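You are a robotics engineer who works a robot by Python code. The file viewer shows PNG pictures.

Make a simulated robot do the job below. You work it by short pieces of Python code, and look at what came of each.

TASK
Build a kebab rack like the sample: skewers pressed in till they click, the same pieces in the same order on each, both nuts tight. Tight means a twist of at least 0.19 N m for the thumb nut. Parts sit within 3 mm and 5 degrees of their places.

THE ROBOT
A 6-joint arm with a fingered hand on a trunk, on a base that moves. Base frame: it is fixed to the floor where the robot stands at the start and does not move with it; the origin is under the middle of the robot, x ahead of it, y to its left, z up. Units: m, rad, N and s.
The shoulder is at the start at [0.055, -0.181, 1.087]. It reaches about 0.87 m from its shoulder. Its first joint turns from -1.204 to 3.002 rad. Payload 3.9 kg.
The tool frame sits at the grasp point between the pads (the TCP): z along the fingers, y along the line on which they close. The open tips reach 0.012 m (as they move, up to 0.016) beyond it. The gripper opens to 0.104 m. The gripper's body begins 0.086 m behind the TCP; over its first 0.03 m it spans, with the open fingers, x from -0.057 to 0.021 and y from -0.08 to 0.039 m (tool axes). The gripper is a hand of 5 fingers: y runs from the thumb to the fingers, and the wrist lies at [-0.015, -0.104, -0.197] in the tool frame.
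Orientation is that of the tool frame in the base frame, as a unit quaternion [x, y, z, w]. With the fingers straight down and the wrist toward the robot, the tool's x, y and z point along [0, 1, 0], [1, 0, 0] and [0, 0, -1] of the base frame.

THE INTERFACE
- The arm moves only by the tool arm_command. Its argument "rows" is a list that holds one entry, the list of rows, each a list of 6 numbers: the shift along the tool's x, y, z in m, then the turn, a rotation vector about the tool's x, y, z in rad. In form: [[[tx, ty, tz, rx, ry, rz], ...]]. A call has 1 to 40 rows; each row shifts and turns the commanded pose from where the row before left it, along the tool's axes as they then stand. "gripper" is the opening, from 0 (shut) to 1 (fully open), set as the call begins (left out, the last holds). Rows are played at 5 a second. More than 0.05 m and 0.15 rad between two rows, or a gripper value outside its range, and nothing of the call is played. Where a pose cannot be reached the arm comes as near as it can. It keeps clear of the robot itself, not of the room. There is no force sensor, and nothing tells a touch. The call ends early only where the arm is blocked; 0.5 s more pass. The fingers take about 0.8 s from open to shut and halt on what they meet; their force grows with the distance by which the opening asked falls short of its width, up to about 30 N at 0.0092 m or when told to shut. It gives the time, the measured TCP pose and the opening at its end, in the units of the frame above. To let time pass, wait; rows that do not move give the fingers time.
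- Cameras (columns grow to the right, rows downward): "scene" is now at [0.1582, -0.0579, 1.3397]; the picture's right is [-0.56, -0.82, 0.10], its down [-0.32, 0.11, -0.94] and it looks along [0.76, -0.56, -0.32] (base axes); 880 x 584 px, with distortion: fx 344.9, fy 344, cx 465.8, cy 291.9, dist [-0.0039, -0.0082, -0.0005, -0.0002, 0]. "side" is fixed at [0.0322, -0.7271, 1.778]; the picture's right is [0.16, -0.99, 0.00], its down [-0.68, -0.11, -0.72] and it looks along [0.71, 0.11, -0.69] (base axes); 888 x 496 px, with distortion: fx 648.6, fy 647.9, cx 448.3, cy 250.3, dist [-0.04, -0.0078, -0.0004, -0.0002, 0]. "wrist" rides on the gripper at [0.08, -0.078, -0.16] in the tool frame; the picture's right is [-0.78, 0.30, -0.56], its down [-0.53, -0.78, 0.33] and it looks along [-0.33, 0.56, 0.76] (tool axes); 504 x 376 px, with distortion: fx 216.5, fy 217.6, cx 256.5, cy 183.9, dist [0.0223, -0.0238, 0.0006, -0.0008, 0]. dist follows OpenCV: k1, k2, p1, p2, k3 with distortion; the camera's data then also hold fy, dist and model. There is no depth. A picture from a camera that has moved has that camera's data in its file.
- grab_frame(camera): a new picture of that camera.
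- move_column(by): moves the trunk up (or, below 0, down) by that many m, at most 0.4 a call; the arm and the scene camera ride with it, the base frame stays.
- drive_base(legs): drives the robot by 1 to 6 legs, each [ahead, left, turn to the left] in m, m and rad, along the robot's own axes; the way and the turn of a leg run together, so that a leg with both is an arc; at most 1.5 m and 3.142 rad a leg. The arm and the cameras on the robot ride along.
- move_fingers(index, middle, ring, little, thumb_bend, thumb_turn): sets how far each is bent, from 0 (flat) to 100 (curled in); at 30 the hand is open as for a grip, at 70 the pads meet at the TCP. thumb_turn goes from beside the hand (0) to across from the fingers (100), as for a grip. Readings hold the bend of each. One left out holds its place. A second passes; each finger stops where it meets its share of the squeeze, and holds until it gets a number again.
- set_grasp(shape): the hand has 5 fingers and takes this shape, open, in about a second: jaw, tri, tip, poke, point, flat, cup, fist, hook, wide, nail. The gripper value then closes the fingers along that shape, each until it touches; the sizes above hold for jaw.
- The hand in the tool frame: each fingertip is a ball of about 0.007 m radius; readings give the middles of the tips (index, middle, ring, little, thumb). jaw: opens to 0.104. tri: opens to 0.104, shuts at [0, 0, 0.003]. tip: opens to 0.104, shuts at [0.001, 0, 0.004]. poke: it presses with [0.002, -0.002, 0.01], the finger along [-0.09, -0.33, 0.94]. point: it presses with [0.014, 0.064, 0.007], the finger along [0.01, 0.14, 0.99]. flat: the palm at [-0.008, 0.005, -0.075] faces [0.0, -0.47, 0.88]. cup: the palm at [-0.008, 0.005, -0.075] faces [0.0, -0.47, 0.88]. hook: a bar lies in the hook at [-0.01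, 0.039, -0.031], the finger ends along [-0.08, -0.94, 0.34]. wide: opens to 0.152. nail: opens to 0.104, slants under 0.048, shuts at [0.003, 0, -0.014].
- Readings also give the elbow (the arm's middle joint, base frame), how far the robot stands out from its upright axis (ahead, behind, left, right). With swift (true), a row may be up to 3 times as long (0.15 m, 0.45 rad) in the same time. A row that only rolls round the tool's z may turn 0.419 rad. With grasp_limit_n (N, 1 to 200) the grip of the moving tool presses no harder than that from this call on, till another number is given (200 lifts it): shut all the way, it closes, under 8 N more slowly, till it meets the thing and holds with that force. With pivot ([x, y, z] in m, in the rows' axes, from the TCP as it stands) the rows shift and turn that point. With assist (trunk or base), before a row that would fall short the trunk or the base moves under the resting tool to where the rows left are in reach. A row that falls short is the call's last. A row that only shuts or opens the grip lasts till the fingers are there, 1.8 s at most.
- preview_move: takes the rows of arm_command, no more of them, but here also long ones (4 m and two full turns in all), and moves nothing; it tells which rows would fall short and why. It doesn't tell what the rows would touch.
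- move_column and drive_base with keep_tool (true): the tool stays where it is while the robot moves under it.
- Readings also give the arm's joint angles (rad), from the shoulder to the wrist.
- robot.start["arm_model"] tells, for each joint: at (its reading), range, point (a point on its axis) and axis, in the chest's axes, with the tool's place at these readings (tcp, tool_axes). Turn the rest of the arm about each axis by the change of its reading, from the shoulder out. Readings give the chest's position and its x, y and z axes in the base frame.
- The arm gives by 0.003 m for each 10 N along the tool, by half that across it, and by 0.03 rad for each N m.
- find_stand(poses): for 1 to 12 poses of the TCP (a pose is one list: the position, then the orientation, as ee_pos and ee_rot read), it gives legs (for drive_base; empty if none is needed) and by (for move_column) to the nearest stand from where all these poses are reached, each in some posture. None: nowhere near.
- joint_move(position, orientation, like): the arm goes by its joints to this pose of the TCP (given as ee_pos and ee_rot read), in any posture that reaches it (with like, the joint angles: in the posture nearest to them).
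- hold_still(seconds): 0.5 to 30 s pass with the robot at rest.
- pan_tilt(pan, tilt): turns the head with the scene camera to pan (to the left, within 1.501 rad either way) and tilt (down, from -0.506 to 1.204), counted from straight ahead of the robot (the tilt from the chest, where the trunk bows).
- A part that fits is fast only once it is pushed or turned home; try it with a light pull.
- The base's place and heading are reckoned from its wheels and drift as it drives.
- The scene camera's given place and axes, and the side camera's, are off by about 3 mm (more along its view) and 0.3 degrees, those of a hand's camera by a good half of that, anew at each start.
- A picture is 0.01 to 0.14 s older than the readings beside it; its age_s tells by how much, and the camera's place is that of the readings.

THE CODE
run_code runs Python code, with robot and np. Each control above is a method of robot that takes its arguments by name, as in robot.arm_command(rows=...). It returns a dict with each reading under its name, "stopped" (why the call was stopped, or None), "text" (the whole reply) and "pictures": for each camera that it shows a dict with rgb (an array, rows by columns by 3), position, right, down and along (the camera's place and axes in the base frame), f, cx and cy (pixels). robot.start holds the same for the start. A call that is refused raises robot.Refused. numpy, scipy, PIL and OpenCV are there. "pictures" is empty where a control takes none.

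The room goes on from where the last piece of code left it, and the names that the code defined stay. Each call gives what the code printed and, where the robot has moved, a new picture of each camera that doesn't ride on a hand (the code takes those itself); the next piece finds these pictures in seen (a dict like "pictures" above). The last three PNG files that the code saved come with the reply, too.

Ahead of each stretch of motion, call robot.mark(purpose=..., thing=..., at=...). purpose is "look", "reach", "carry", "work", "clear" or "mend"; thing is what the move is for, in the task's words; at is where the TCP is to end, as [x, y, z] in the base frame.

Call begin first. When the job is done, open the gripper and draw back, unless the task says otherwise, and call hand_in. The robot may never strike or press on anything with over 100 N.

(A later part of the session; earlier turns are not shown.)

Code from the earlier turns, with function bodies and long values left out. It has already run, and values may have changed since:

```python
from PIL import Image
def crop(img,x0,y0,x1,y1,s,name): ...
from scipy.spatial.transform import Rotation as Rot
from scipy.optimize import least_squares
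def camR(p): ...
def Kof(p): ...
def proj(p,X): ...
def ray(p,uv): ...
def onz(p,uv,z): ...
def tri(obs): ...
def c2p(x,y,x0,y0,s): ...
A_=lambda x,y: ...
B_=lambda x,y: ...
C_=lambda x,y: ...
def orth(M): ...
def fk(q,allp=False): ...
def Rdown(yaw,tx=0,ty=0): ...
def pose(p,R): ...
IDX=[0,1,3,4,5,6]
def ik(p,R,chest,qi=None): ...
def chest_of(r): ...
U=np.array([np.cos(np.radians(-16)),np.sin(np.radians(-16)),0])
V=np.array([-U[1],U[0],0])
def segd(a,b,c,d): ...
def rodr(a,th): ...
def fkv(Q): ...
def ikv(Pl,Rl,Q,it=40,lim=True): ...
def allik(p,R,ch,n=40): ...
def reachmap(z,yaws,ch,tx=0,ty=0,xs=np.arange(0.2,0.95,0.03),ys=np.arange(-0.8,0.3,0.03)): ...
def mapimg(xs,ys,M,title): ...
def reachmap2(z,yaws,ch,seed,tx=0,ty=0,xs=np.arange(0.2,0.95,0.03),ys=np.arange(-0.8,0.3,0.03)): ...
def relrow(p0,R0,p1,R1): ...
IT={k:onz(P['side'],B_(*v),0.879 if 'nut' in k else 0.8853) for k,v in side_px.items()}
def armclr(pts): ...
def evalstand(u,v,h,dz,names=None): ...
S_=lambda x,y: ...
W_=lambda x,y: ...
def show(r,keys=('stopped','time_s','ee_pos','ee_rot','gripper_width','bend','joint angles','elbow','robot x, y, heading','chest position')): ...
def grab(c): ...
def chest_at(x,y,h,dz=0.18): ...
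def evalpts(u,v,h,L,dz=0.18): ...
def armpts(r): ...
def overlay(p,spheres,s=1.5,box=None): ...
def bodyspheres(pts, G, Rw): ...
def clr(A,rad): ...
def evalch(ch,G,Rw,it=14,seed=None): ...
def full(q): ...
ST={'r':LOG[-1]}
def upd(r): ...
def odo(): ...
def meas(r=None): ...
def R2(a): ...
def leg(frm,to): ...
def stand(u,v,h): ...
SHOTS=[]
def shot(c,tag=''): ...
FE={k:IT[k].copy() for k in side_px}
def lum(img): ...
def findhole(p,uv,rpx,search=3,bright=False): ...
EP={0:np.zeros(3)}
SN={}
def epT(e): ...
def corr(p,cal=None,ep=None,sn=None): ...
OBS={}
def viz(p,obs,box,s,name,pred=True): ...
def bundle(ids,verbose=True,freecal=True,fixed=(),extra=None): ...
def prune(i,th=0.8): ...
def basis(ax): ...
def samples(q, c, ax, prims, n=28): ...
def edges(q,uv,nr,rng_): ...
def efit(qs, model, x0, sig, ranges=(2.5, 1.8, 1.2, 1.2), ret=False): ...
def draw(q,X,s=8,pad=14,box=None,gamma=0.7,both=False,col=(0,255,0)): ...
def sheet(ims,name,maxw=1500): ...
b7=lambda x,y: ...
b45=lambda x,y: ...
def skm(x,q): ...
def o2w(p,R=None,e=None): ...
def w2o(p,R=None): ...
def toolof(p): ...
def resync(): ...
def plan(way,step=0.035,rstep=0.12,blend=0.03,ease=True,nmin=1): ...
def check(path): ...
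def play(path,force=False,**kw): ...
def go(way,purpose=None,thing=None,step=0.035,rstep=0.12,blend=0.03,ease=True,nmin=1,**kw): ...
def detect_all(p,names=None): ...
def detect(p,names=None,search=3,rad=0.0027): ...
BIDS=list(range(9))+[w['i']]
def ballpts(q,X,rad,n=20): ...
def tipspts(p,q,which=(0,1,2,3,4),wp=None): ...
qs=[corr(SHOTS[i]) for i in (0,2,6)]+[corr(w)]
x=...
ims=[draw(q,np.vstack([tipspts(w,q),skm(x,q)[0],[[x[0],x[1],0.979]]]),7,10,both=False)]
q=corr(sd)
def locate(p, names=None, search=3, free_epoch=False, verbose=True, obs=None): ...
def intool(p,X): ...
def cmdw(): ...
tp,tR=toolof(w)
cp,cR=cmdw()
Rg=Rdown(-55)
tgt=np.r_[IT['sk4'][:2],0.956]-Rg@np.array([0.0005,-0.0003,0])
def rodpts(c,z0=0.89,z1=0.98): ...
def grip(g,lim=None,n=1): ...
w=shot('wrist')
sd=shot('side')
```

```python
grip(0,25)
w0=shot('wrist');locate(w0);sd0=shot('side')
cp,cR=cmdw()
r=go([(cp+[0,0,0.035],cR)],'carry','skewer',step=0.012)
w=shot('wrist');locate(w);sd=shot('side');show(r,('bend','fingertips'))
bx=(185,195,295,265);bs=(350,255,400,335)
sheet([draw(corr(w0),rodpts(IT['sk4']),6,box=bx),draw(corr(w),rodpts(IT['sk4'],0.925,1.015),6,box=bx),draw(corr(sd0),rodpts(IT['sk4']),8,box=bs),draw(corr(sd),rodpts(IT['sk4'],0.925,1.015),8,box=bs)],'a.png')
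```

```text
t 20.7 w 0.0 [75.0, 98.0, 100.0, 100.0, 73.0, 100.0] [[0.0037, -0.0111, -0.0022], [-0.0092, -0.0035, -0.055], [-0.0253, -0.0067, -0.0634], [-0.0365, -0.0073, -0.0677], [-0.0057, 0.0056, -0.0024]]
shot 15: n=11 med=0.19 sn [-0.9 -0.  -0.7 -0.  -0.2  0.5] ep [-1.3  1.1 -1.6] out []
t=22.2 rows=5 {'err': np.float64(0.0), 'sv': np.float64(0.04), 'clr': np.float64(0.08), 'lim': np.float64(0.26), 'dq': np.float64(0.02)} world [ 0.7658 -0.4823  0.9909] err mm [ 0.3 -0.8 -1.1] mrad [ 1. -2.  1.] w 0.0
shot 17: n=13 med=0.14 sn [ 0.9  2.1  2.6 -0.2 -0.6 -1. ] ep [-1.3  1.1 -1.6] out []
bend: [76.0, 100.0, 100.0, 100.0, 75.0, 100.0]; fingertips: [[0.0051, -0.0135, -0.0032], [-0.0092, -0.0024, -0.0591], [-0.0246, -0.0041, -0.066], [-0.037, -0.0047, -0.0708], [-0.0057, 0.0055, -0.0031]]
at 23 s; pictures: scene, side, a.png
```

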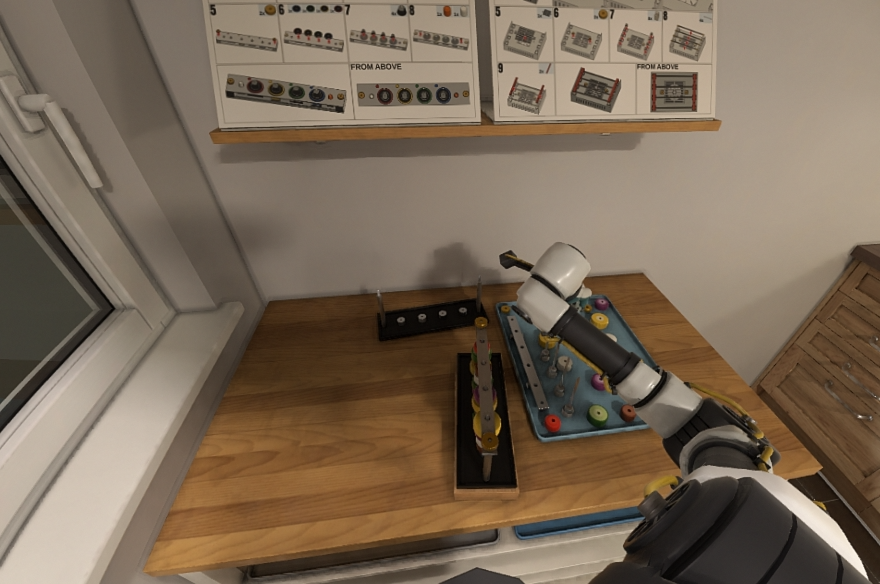

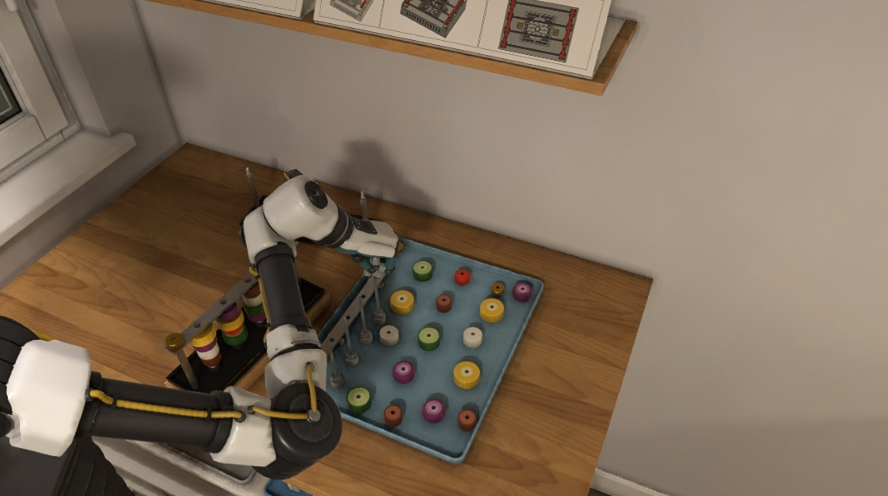

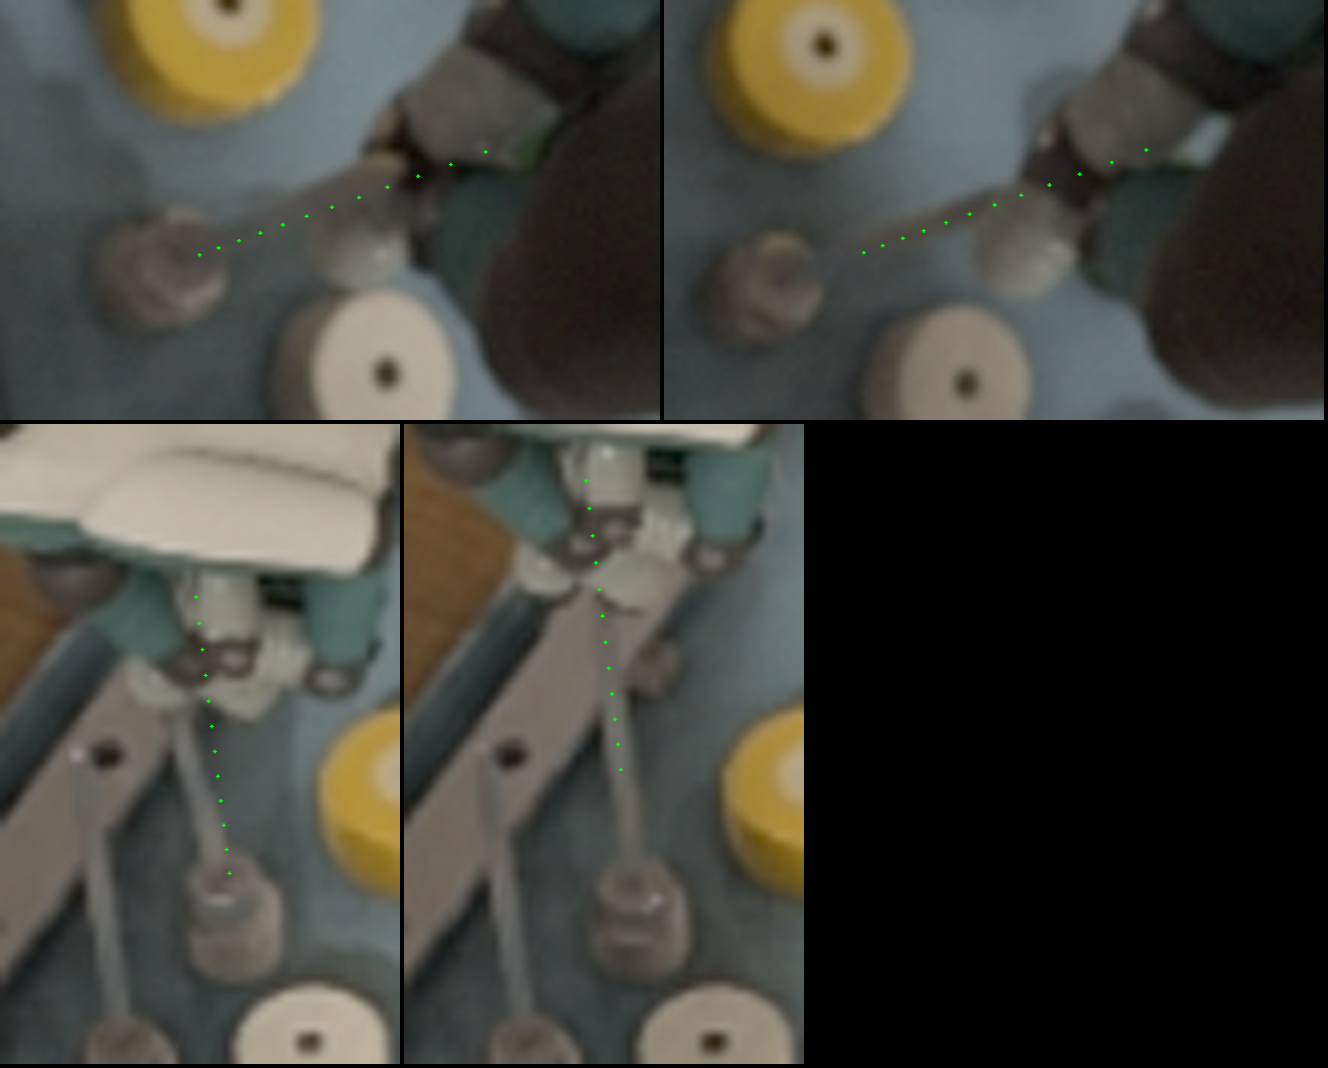

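```python
cp,cR=cmdw()
r=go([(cp+[0,0,0.008],cR)],'mend','skewer',gripper=0.4,grasp_limit_n=8)
r=upd(robot.set_grasp(shape='tri'));show(r,('bend','fingertips','gripper_width'))
w=shot('wrist');locate(w);sd=shot('side')
sheet([draw(corr(p),np.vstack([tipspts(w,corr(p)),rodpts(IT['sk4'])]),5,12) for p in (w,sd)],'a.png')
```

```text
t=23.4 rows=1 {'err': np.float64(0.0), 'sv': np.float64(0.037), 'clr': np.float64(0.117), 'lim': np.float64(0.26), 'dq': np.float64(0.03)} world [ 0.7662 -0.4807  0.9995] err mm [ 0.7  0.8 -0.5] mrad [ 1. -2.  1.] w 0.0256
bend: [32.0, 33.0, 95.0, 96.0, 34.0, 97.0]; fingertips: [[0.0091, 0.0556, 0.0045], [-0.0091, 0.055, 0.0038], [-0.0258, -0.0073, -0.0547], [-0.0367, -0.0082, -0.0618], [0.0002, -0.059, 0.0022]]; gripper_width: 0.0959
shot 19: n=13 med=0.13 sn [ 1.5 -0.2  0.3  0.5  0.4 -0.4] ep [-1.3  1.1 -1.6] out ['brownR', 'purpleM']
at 26 s; pictures: scene, side, a.png
```

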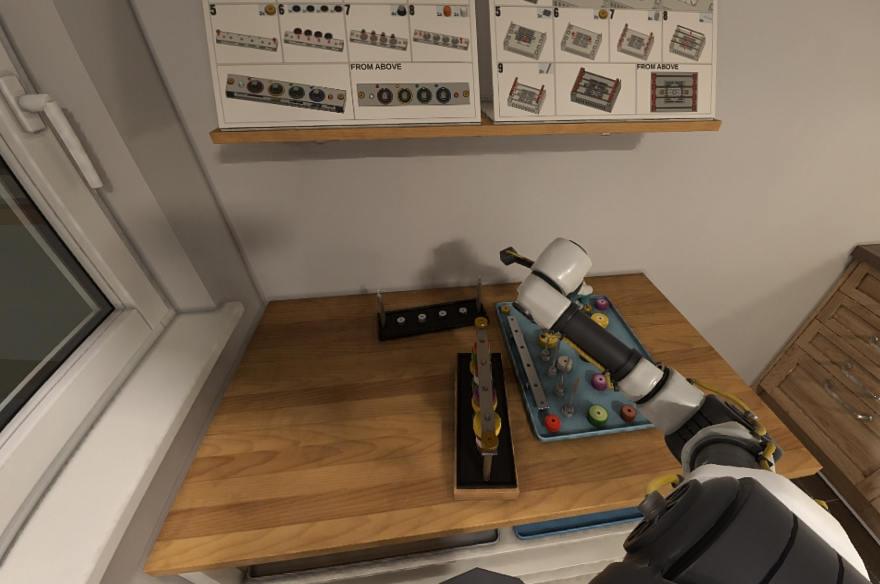

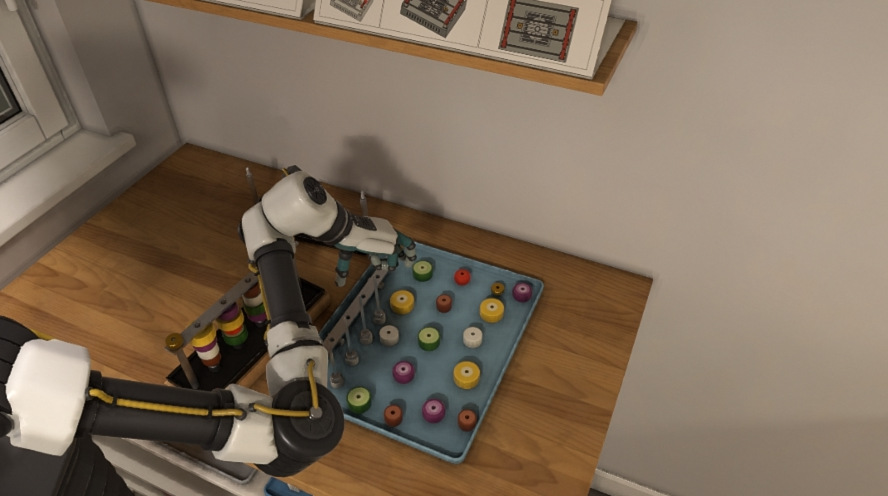

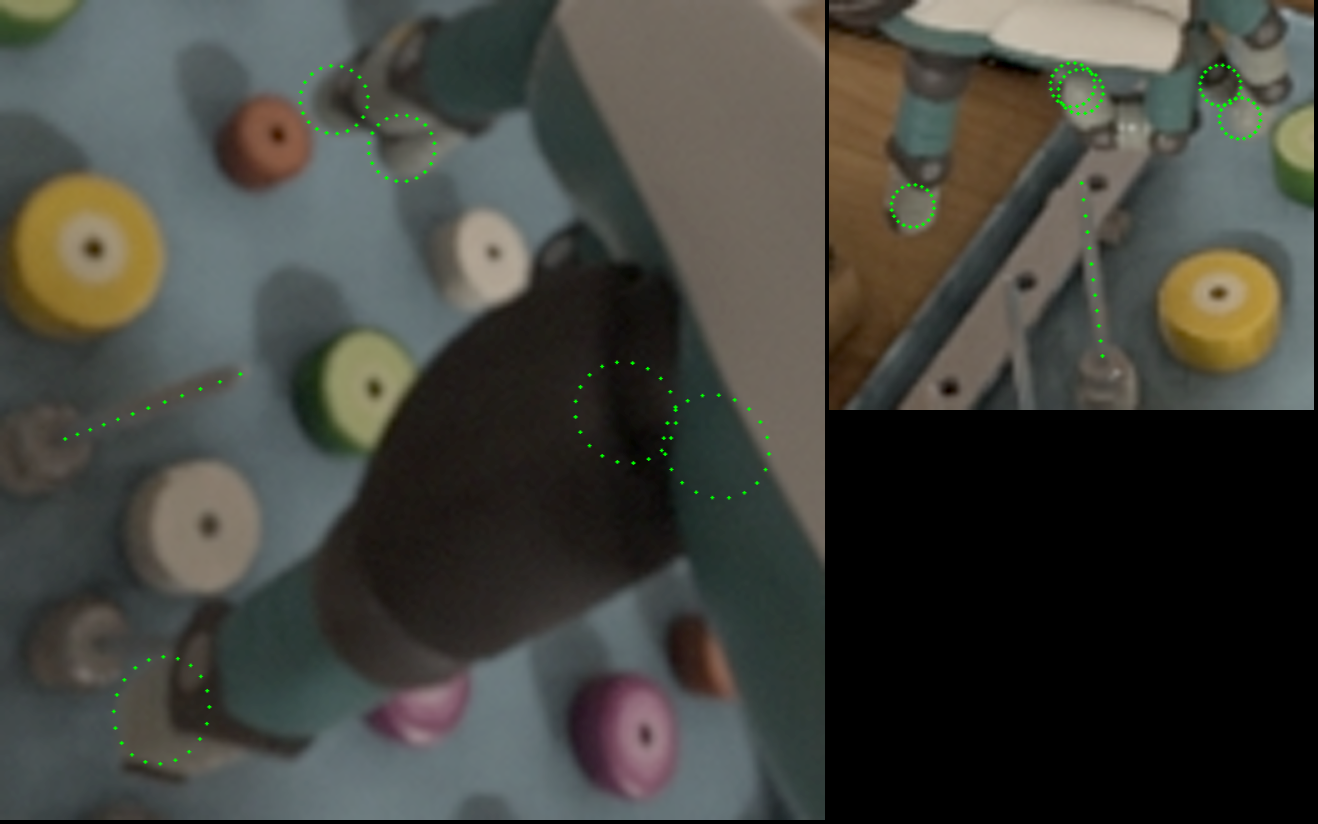

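```python
def rodfit(qs,c0,z0=0.895,z1=0.972,sigt=0.02,sigp=0.002):
    def m(x,q):
        ax=np.array([x[2],x[3],1.]);return samples(q,np.array([x[0],x[1],0.88]),ax,[('s',z0-0.88,z1-0.88,0.002,18)])
    x,sd_=efit(qs,m,[c0[0],c0[1],0,0],[sigp,sigp,sigt,sigt]);return x,sd_,m
x,sd_,m=rodfit([corr(w),corr(sd)],IT['sk4'],sigp=0.0004);print(x,sd_*1e3)
r=upd(robot.set_grasp(shape='tip'))
Rg=Rdown(-55);PIN=np.array([0.0003,-0.002,0])
rod=np.r_[x[:2]+x[2:]*0.073,0.956]
bias=np.mean([toolof(p)[0] for p in (SHOTS[11],SHOTS[13])],0)-o2w(*ST['cmd'])[0]+[0,0,0.043];print('bias',bias*1e3)
cp,cR=cmdw()
r=go([(np.r_[(rod-Rg@PIN-bias)[:2],cp[2]],Rg)],'mend','skewer',gripper=0.25,nmin=3)
r=go([(rod-Rg@PIN-bias,Rg)],step=0.02)
w=shot('wrist');locate(w);sd=shot('side');print('rod in tool',intool(w,rod-[0,0,.003])*1e3, toolof(w)[0]);show(r,('bend','fingertips'))
sheet([draw(corr(p),np.vstack([tipspts(w,corr(p),(0,4)),m(x,corr(p))[0]]),7,12,both=True) for p in (w,sd)],'a.png')
```

```text
[ 0.7667 -0.482   0.0031 -0.004 ] [0.3232 0.28   4.2963 5.6104]
bias [ 1.8948 -0.5292 -1.7377]
t=31.7 rows=3 {'err': np.float64(0.0), 'sv': np.float64(0.037), 'clr': np.float64(0.117), 'lim': np.float64(0.26), 'dq': np.float64(0.01)} world [ 0.7667 -0.483   0.9999] err mm [ 0.8  0.5 -0.1] mrad [ 1. -4.  1.] w 0.0258
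t=33.0 rows=4 {'err': np.float64(0.0), 'sv': np.float64(0.038), 'clr': np.float64(0.078), 'lim': np.float64(0.28), 'dq': np.float64(0.03)} world [ 0.7665 -0.4838  0.9577] err mm [ 0.6 -0.3 -0. ] mrad [ 1. -2.  1.] w 0.0258
shot 21: n=10 med=0.14 sn [ 0.2  1.  -1.  -0.4  0.6 -0.4] ep [-1.3  1.1 -1.6] out ['whiteR']
rod in tool [ 1.7898 -2.0283  4.7942] [ 0.7666 -0.485   0.9578]
bend: [60.0, 93.0, 95.0, 96.0, 61.0, 100.0]; fingertips: [[-0.0001, 0.0203, 0.0039], [-0.009, -0.0038, -0.0473], [-0.0258, -0.0073, -0.0547], [-0.0361, -0.0082, -0.0614], [0.0, -0.021, 0.0033]]
at 33 s; pictures: scene, side, a.png
```

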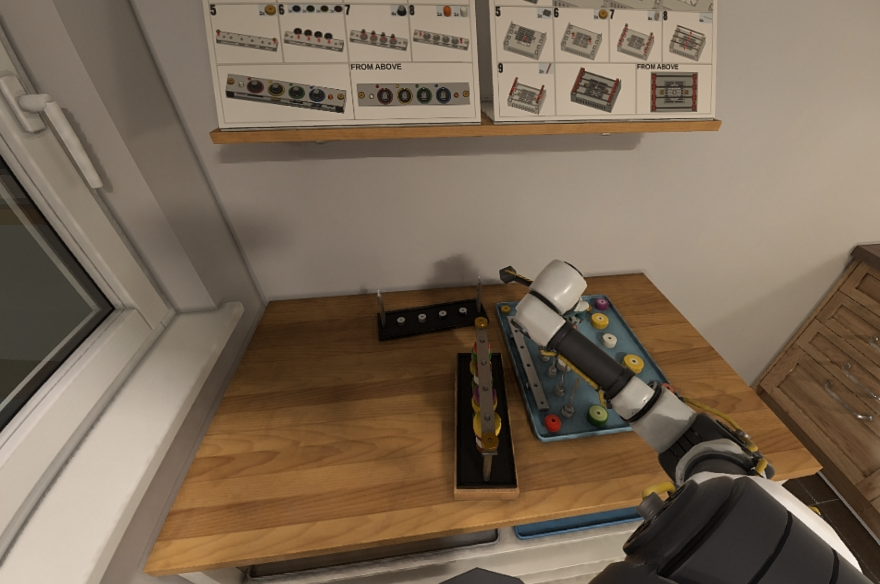

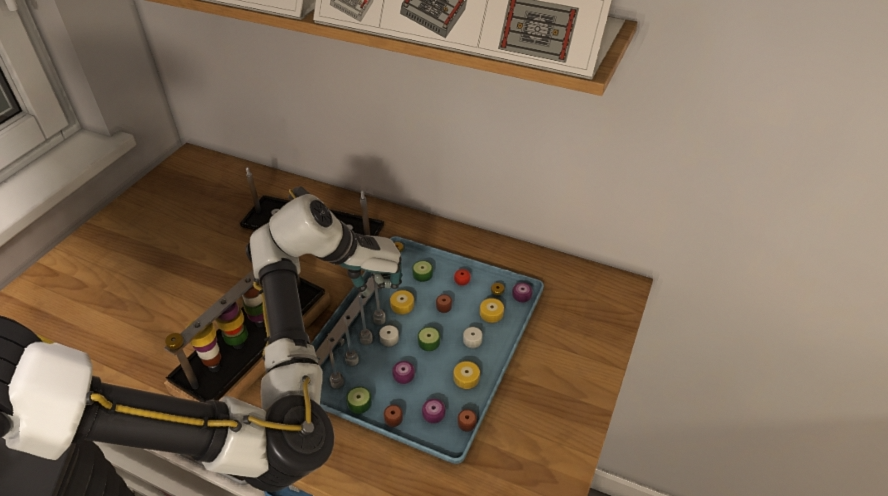

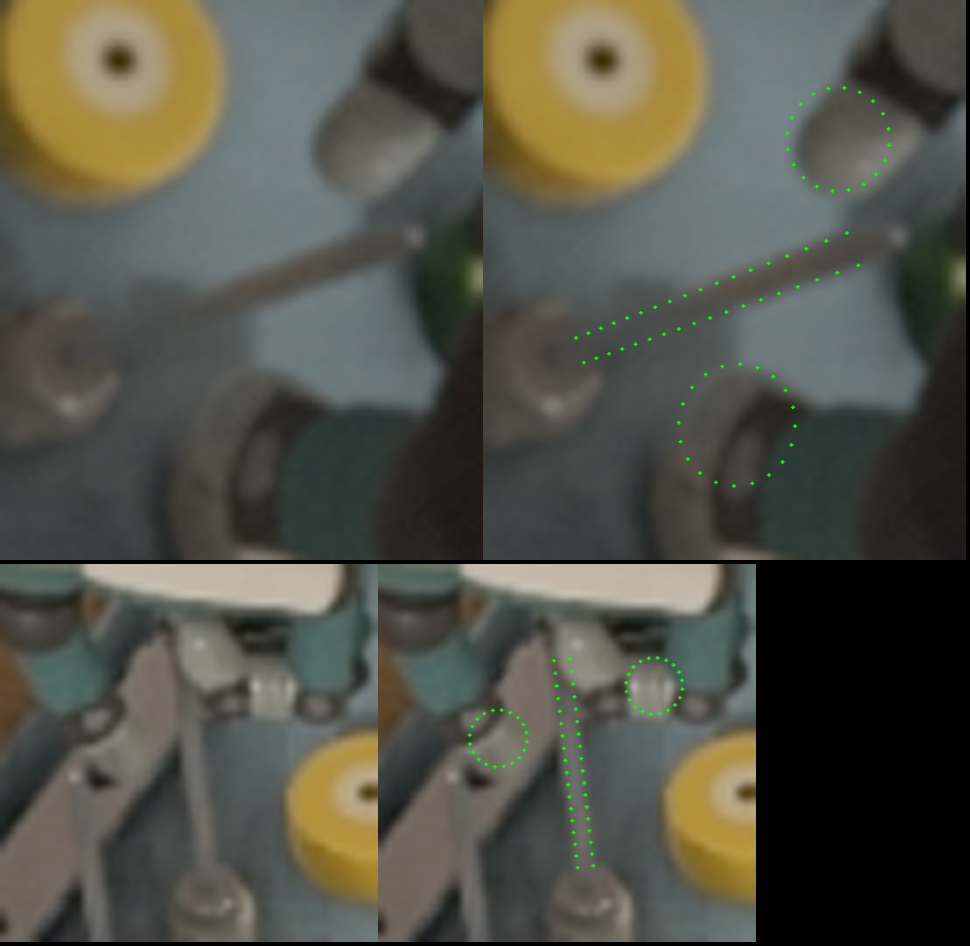

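```python
cp,cR=cmdw()
r=go([(cp+cR@np.array([0.0014,0,0.001]),cR)],'reach','skewer')
grip(0,5)
w0=shot('wrist');locate(w0);sd0=shot('side');print('rod in tool',intool(w0,rod-[0,0,.003])*1e3, toolof(w0)[0])
x,sd_,m=rodfit([corr(w0),corr(sd0)],IT['sk4'],z1=0.94,sigp=0.0004);print(x,sd_*1e3)
sheet([draw(corr(p),np.vstack([tipspts(w0,corr(p),(0,4)),m(x,corr(p))[0]]),7,20,both=True) for p in (w0,sd0)],'a.png')
```

```text
t=33.7 rows=1 {'err': np.float64(0.0), 'sv': np.float64(0.049), 'clr': np.float64(0.076), 'lim': np.float64(0.35), 'dq': np.float64(0.02)} world [ 0.7687 -0.4834  0.9566] err mm [ 1.6 -0.7 -0.1] mrad [ 1. -2.  1.] w 0.0258
t 35.4 w 0.0001 [67.0, 96.0, 98.0, 100.0, 70.0, 100.0] [[0.0009, 0.0077, 0.0044], [-0.0088, -0.0035, -0.0522], [-0.0248, -0.0071, -0.0601], [-0.036, -0.0081, -0.0655], [0.0003, -0.0066, 0.0032]]
shot 23: n=11 med=0.12 sn [ 0.6  0.5  0.7  0.   0.1 -0.5] ep [-1.3  1.1 -1.6] out []
rod in tool [-0.1617 -2.5134  3.1683] [ 0.7685 -0.4842  0.9562]
[ 0.7666 -0.482   0.0415 -0.0299] [0.2822 0.286  5.8901 8.2255]
at 35 s; pictures: scene, side, a.png
```

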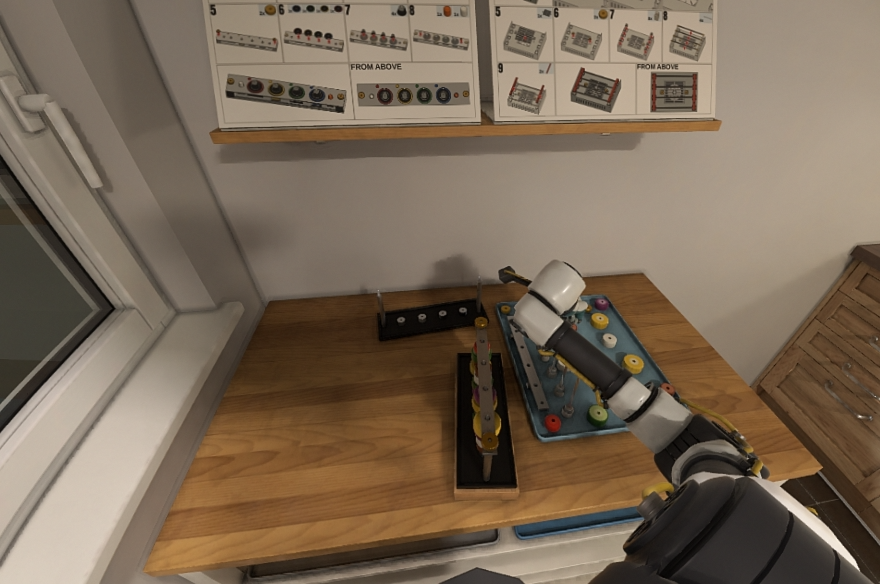

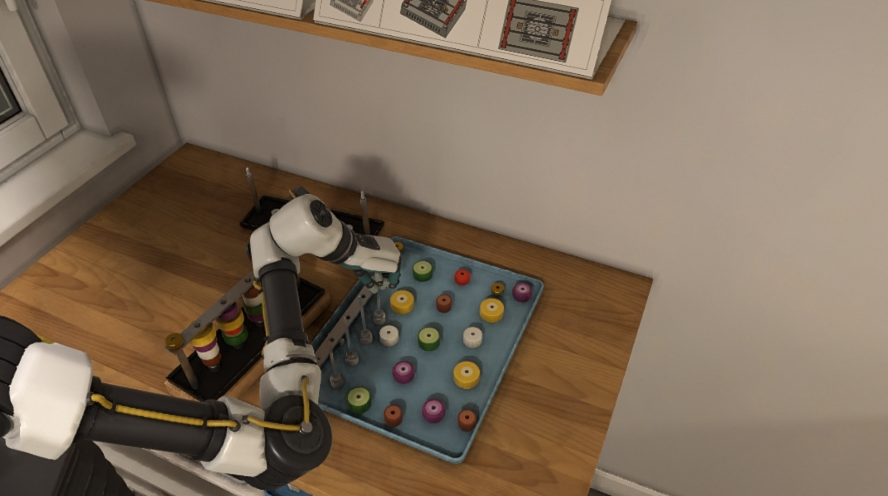

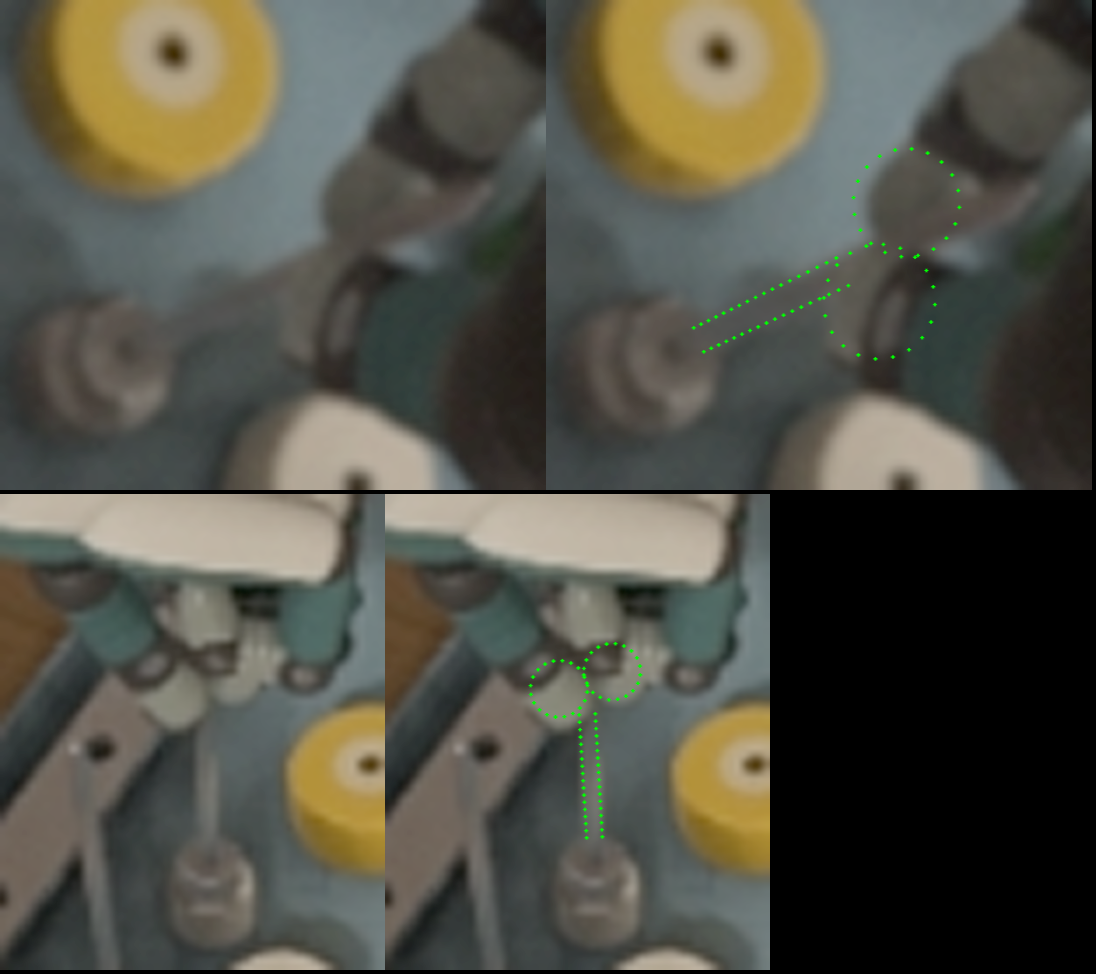

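```python
cp,cR=cmdw();d=np.r_[-x[2:]*0.073,0]
robot.mark(purpose='carry',thing='skewer',at=[float(a) for a in w2o(cp+d+[0,0,0.04])])
r=play([w2o(cp+d*0.6,cR),w2o(cp+d,cR)]+[w2o(cp+d+[0,0,z],cR) for z in (0.003,0.009,0.017,0.028,0.04)])
w=shot('wrist');locate(w);sd=shot('side');show(r,('bend','fingertips'))
bx=(185,195,295,265);bs=(355,255,405,335)
sheet([draw(corr(w),rodpts(IT['sk4'],0.93,1.02),7,box=bx,both=True),draw(corr(sd),rodpts(IT['sk4'],0.93,1.02),9,box=bs,both=True)],'a.png',1600)
```

```text
t=37.2 rows=7 {'err': np.float64(0.0), 'sv': np.float64(0.037), 'clr': np.float64(0.076), 'lim': np.float64(0.26), 'dq': np.float64(0.03)} world [ 0.7644 -0.4814  0.9953] err mm [ 0.4 -0.9 -1.4] mrad [ 1. -4.  1.] w 0.0011
shot 25: n=13 med=0.09 sn [-0.4  0.1 -0.   0.  -0.2 -0.3] ep [-1.3  1.1 -1.6] out []
bend: [68.0, 97.0, 99.0, 100.0, 70.0, 100.0]; fingertips: [[0.0012, 0.0081, 0.0041], [-0.0087, -0.004, -0.0543], [-0.0252, -0.0063, -0.0608], [-0.0364, -0.0074, -0.0671], [0.0003, -0.0066, 0.0032]]
at 37 s; pictures: scene, side, a.png
```

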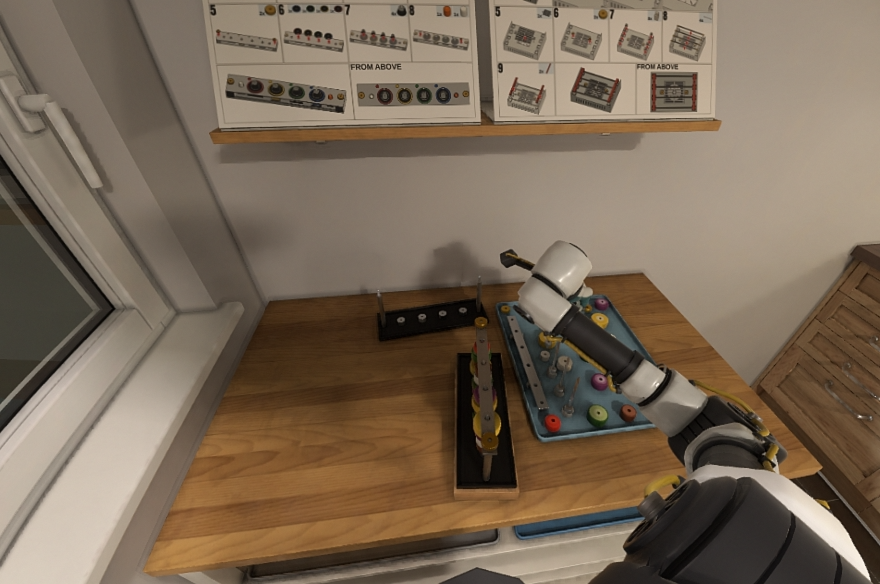

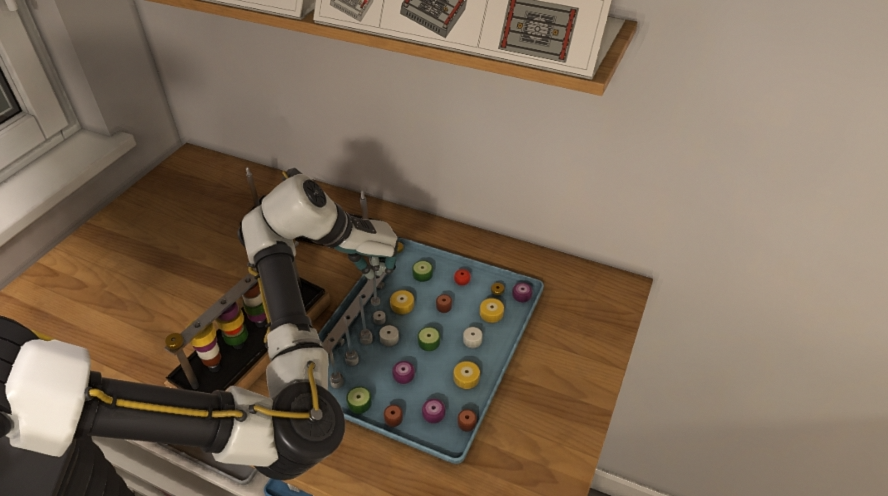

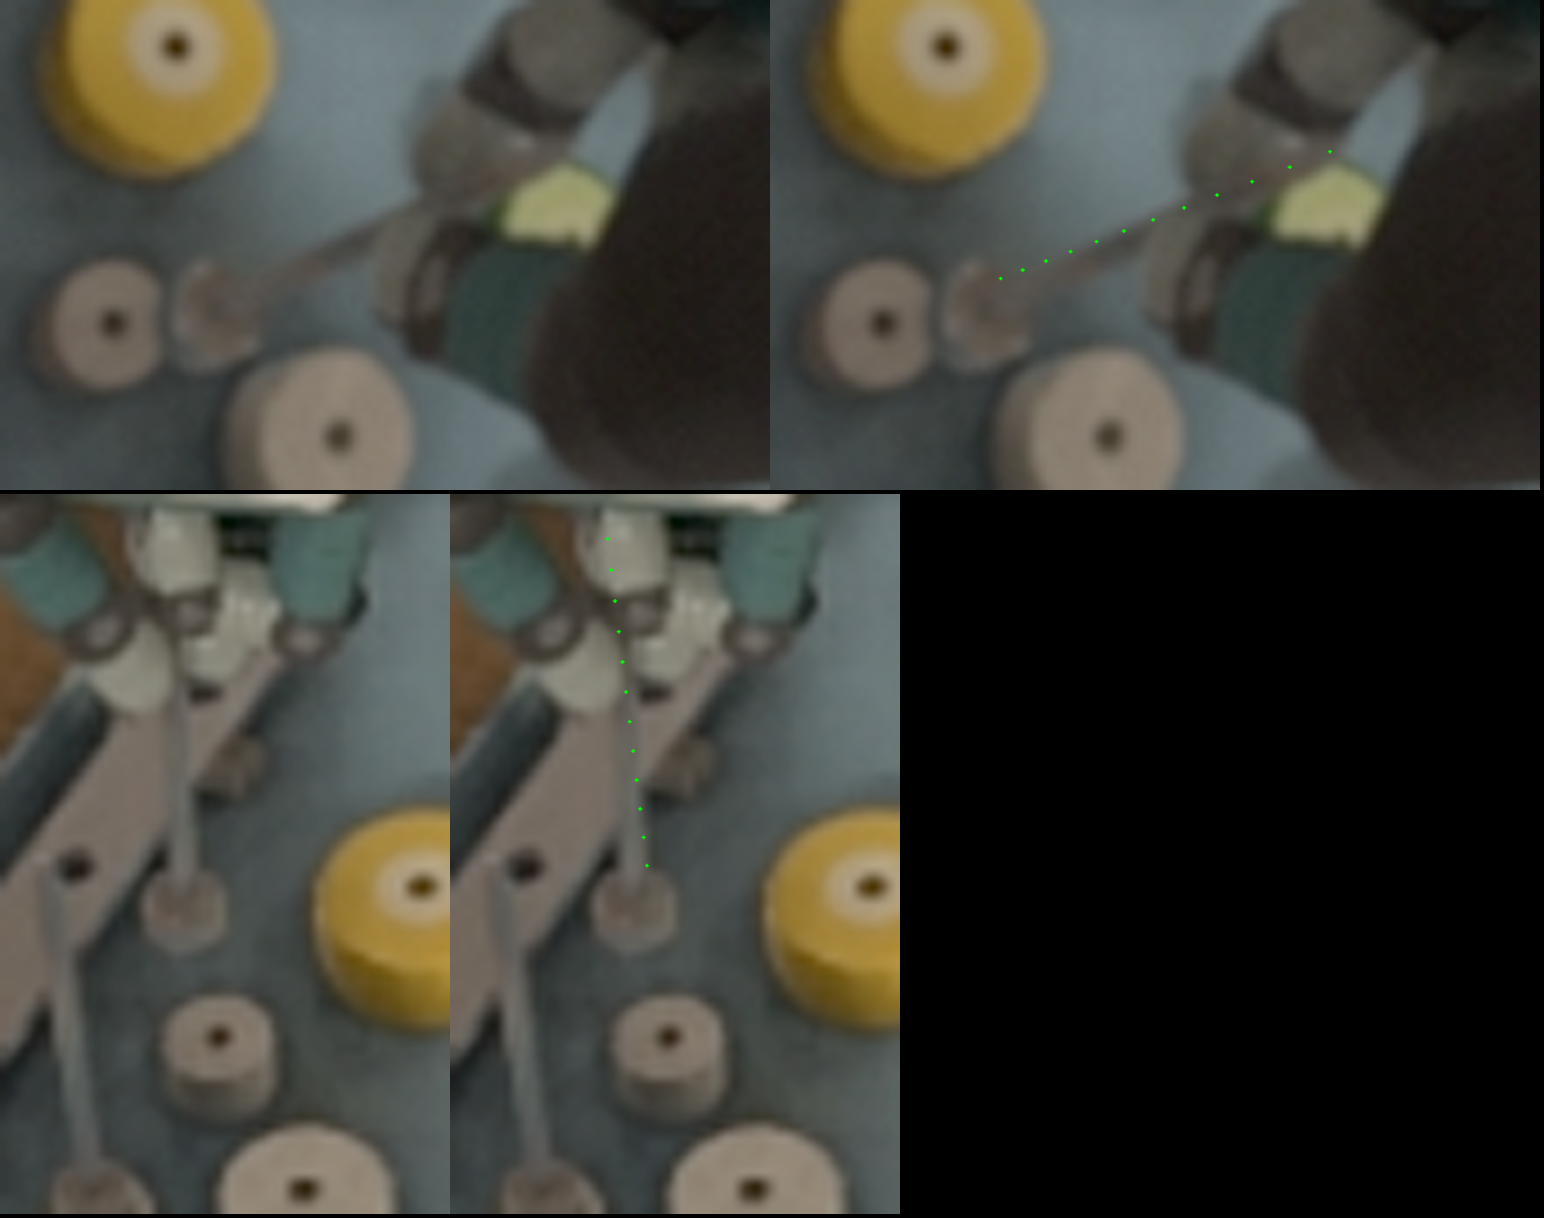

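```python
sc=shot('scene');OBS[sc['i']]=detect(sc,search=1.5);locate(sc,obs={k:v for k,v in OBS[sc['i']].items() if 'sock' not in k})
tp,tR=toolof(w)
def skew_model(x,q,rc=None,hc=None):
    # x: collar top centre (3), tilt (2), radius, height
    c=x[:3];ax=np.array([x[3],x[4],1.]);rc=x[5] if len(x)>5 else SK['r'];hc=x[6] if len(x)>6 else SK['h']
    return samples(q,c,ax,[('s',0.012,0.05,0.002,12),('c',0,rc,(80,150)),('c',0,rc,(210,280)),('c',-hc,rc,(-85,85))],n=44)
qs=[corr(w),corr(sd),corr(sc)]
x,sd_=efit(qs,skew_model,[0.7635,-0.4795,0.926,0.04,-0.03,0.0075,0.006],[.002,.002,.002,.03,.03,.001,.002]);print(x,sd_*1e3)
print('collar in tool',intool(w,x[:3])*1e3,'pinch pt',intool(w,x[:3]+np.r_[x[3:5],1]*0.066)*1e3)
sheet([draw(q,skew_model(x,q)[0],11,9,both=True) for q in qs],'a.png',1600)
```

```text
shot 27: n=8 med=0.11 sn [-0.3  0.2 -0.3 -0.1 -0.   0. ] ep [-1.3  1.1 -1.6] out []
[ 0.7623 -0.4797  0.924   0.0496 -0.0407  0.0082  0.0058] [0.0859 0.088  0.3823 3.0501 5.4937 0.1018 0.5236]
collar in tool [-0.5416 -3.2754 71.2078] pinch pt [0.9038 0.8771 5.2183]
at 37 s; pictures: a.png
```

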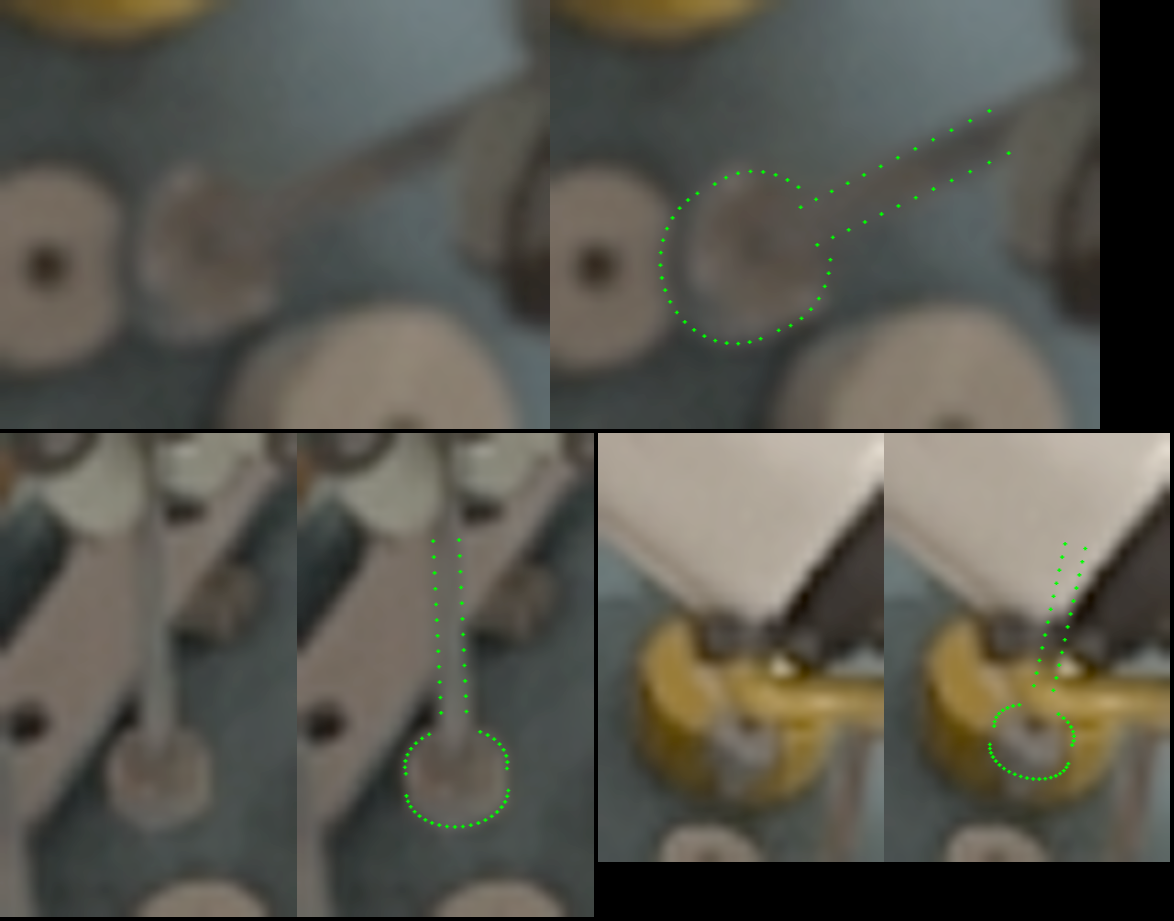

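```python
SK={'r':0.008,'h':0.005}
def uv2(u,v,z): return u*U+v*V+np.array([0,0,z])
def align(R,axt):
    # tilt R so that the tool-frame direction axt points straight down
    a=R@(axt/np.linalg.norm(axt));v=np.cross(a,[0,0,-1.]);s=np.linalg.norm(v)
    return Rot.from_rotvec(v/max(s,1e-12)*np.arcsin(s)).as_matrix()@R
col=np.array([-0.0005,-0.0031,0.0705]);axt=col-np.array([0.0009,0.0009,0.004]);axt/=np.linalg.norm(axt)
for yaw in (-5,5,15,25):
    Rr=align(Rdown(yaw),axt)
    def at(sock,z): return np.r_[FE[sock][:2],z]-Rr@col
    way=[(uv2(0.95,-0.2,1.005),Rdown(-30)),(uv2(0.975,-0.05,1.005),Rdown(0)),(at('sock1',0.915),Rr)]
    print(yaw,check(plan([w2o(*a) for a in way])),[check([w2o(at(s,0.915),Rr),w2o(at(s,0.875),Rr),w2o(at(s,0.84),Rr)]) for s in('sock1','sock4')])
```

```text
-5 {'err': np.float64(0.0), 'sv': np.float64(0.042), 'clr': np.float64(-0.012), 'lim': np.float64(0.28), 'dq': np.float64(0.17)} [{'err': np.float64(0.0), 'sv': np.float64(0.057), 'clr': np.float64(0.024), 'lim': np.float64(0.47), 'dq': np.float64(1.05)}, {'err': np.float64(0.0), 'sv': np.float64(0.065), 'clr': np.float64(0.017), 'lim': np.float64(0.77), 'dq': np.float64(1.22)}]
5 {'err': np.float64(0.0), 'sv': np.float64(0.042), 'clr': np.float64(-0.008), 'lim': np.float64(0.28), 'dq': np.float64(0.17)} [{'err': np.float64(0.0), 'sv': np.float64(0.055), 'clr': np.float64(0.024), 'lim': np.float64(0.51), 'dq': np.float64(1.25)}, {'err': np.float64(0.0), 'sv': np.float64(0.056), 'clr': np.float64(0.031), 'lim': np.float64(0.8), 'dq': np.float64(1.42)}]
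15 {'err': np.float64(0.0), 'sv': np.float64(0.042), 'clr': np.float64(-0.005), 'lim': np.float64(0.28), 'dq': np.float64(0.17)} [{'err': np.float64(0.0), 'sv': np.float64(0.046), 'clr': np.float64(0.035), 'lim': np.float64(0.54), 'dq': np.float64(1.46)}, {'err': np.float64(0.0), 'sv': np.float64(0.041), 'clr': np.float64(0.047), 'lim': np.float64(0.68), 'dq': np.float64(1.65)}]
25 {'err': np.float64(0.0), 'sv': np.float64(0.042), 'clr': np.float64(-0.001), 'lim': np.float64(0.28), 'dq': np.float64(0.17)} [{'err': np.float64(0.0), 'sv': np.float64(0.027), 'clr': np.float64(0.056), 'lim': np.float64(0.5), 'dq': np.float64(1.68)}, {'err': np.float64(0.0), 'sv': np.float64(0.005), 'clr': np.float64(0.052), 'lim': np.float64(0.33), 'dq': np.float64(1.89)}]
at 37 s; pictures: none, as the robot has not moved
```

```python
def bodyof(p):
    r=p['read'];ch=chest_of(r);q=np.array(r['joint angles'])[IDX];pp,R,pts,_=fkv(q[None]);pw=pts@ch[1].T+ch[0]
    G=(ch[1]@pp[0]+ch[0])[None];return bodyspheres(pw,G,(ch[1]@R[0])[None]),pw
(A,rad),pw=bodyof(sd);print(pw[0],sd['read']['elbow'])
sp=[(a,r_) for a,r_ in zip(A[0],rad)][3:15]
Image.fromarray(overlay(corr(sd),sp,3,(60,150,440,496))).save('a.png')
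Image.fromarray(overlay(corr(sc),sp,3,(480,220,820,584))).save('b.png')
Rr=align(Rdown(15),axt)
way=[(uv2(0.95,-0.2,1.005),Rdown(-30)),(uv2(0.975,-0.05,1.005),Rdown(0)),(at('sock1',0.915),Rr)]
path=plan([w2o(*a) for a in way]);G=np.array([a for a,b in path]);Rw=np.array([b for a,b in path])
Q,e,sv,c,m,pw=evalch(chest_of(ST['r']),G,Rw,25);print(np.c_[G@U,G@V,G[:,2],c,pw[:,2]@U,pw[:,2]@V,pw[:,2,2]])
```

```text
[[ 0.2932 -0.1553  1.2773]
 [ 0.3072 -0.2236  1.2773]
 [ 0.4087 -0.4726  1.082 ]
 [ 0.506  -0.4475  1.0962]
 [ 0.6913 -0.4012  1.1954]
 [ 0.7106 -0.4282  1.1516]] [0.4081, -0.4735, 1.0826]
[[ 0.879  -0.2448  0.9977  0.1135  0.5297 -0.328   1.0737]
 [ 0.8993 -0.2322  0.9998  0.1139  0.5418 -0.3054  1.0638]
 [ 0.9218 -0.2182  1.002   0.111   0.556  -0.2824  1.059 ]
 [ 0.9425 -0.2021  1.004   0.1085  0.5702 -0.2599  1.0579]
 [ 0.9552 -0.1765  1.0049  0.0988  0.5808 -0.2356  1.0555]
 [ 0.9613 -0.1431  1.005   0.075   0.5882 -0.2091  1.0521]
 [ 0.9668 -0.1092  1.005   0.0519  0.5951 -0.1827  1.0516]
 [ 0.9726 -0.0753  1.0049  0.0281  0.6019 -0.1568  1.0544]
 [ 0.9806 -0.0421  1.0033  0.0082  0.6088 -0.1311  1.0606]
 [ 0.992  -0.0099  0.9994 -0.0045  0.6145 -0.1058  1.0688]
 [ 1.0043  0.0221  0.995  -0.003   0.6208 -0.0826  1.0812]
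 [ 1.0166  0.054   0.9905  0.0125  0.628  -0.0613  1.0979]
 [ 1.0258  0.078   0.9871  0.0316  0.6341 -0.0462  1.1145]
 [ 1.0301  0.0892  0.9856  0.0428  0.6373 -0.0394  1.124 ]]
at 37 s; pictures: a.png, b.png
```

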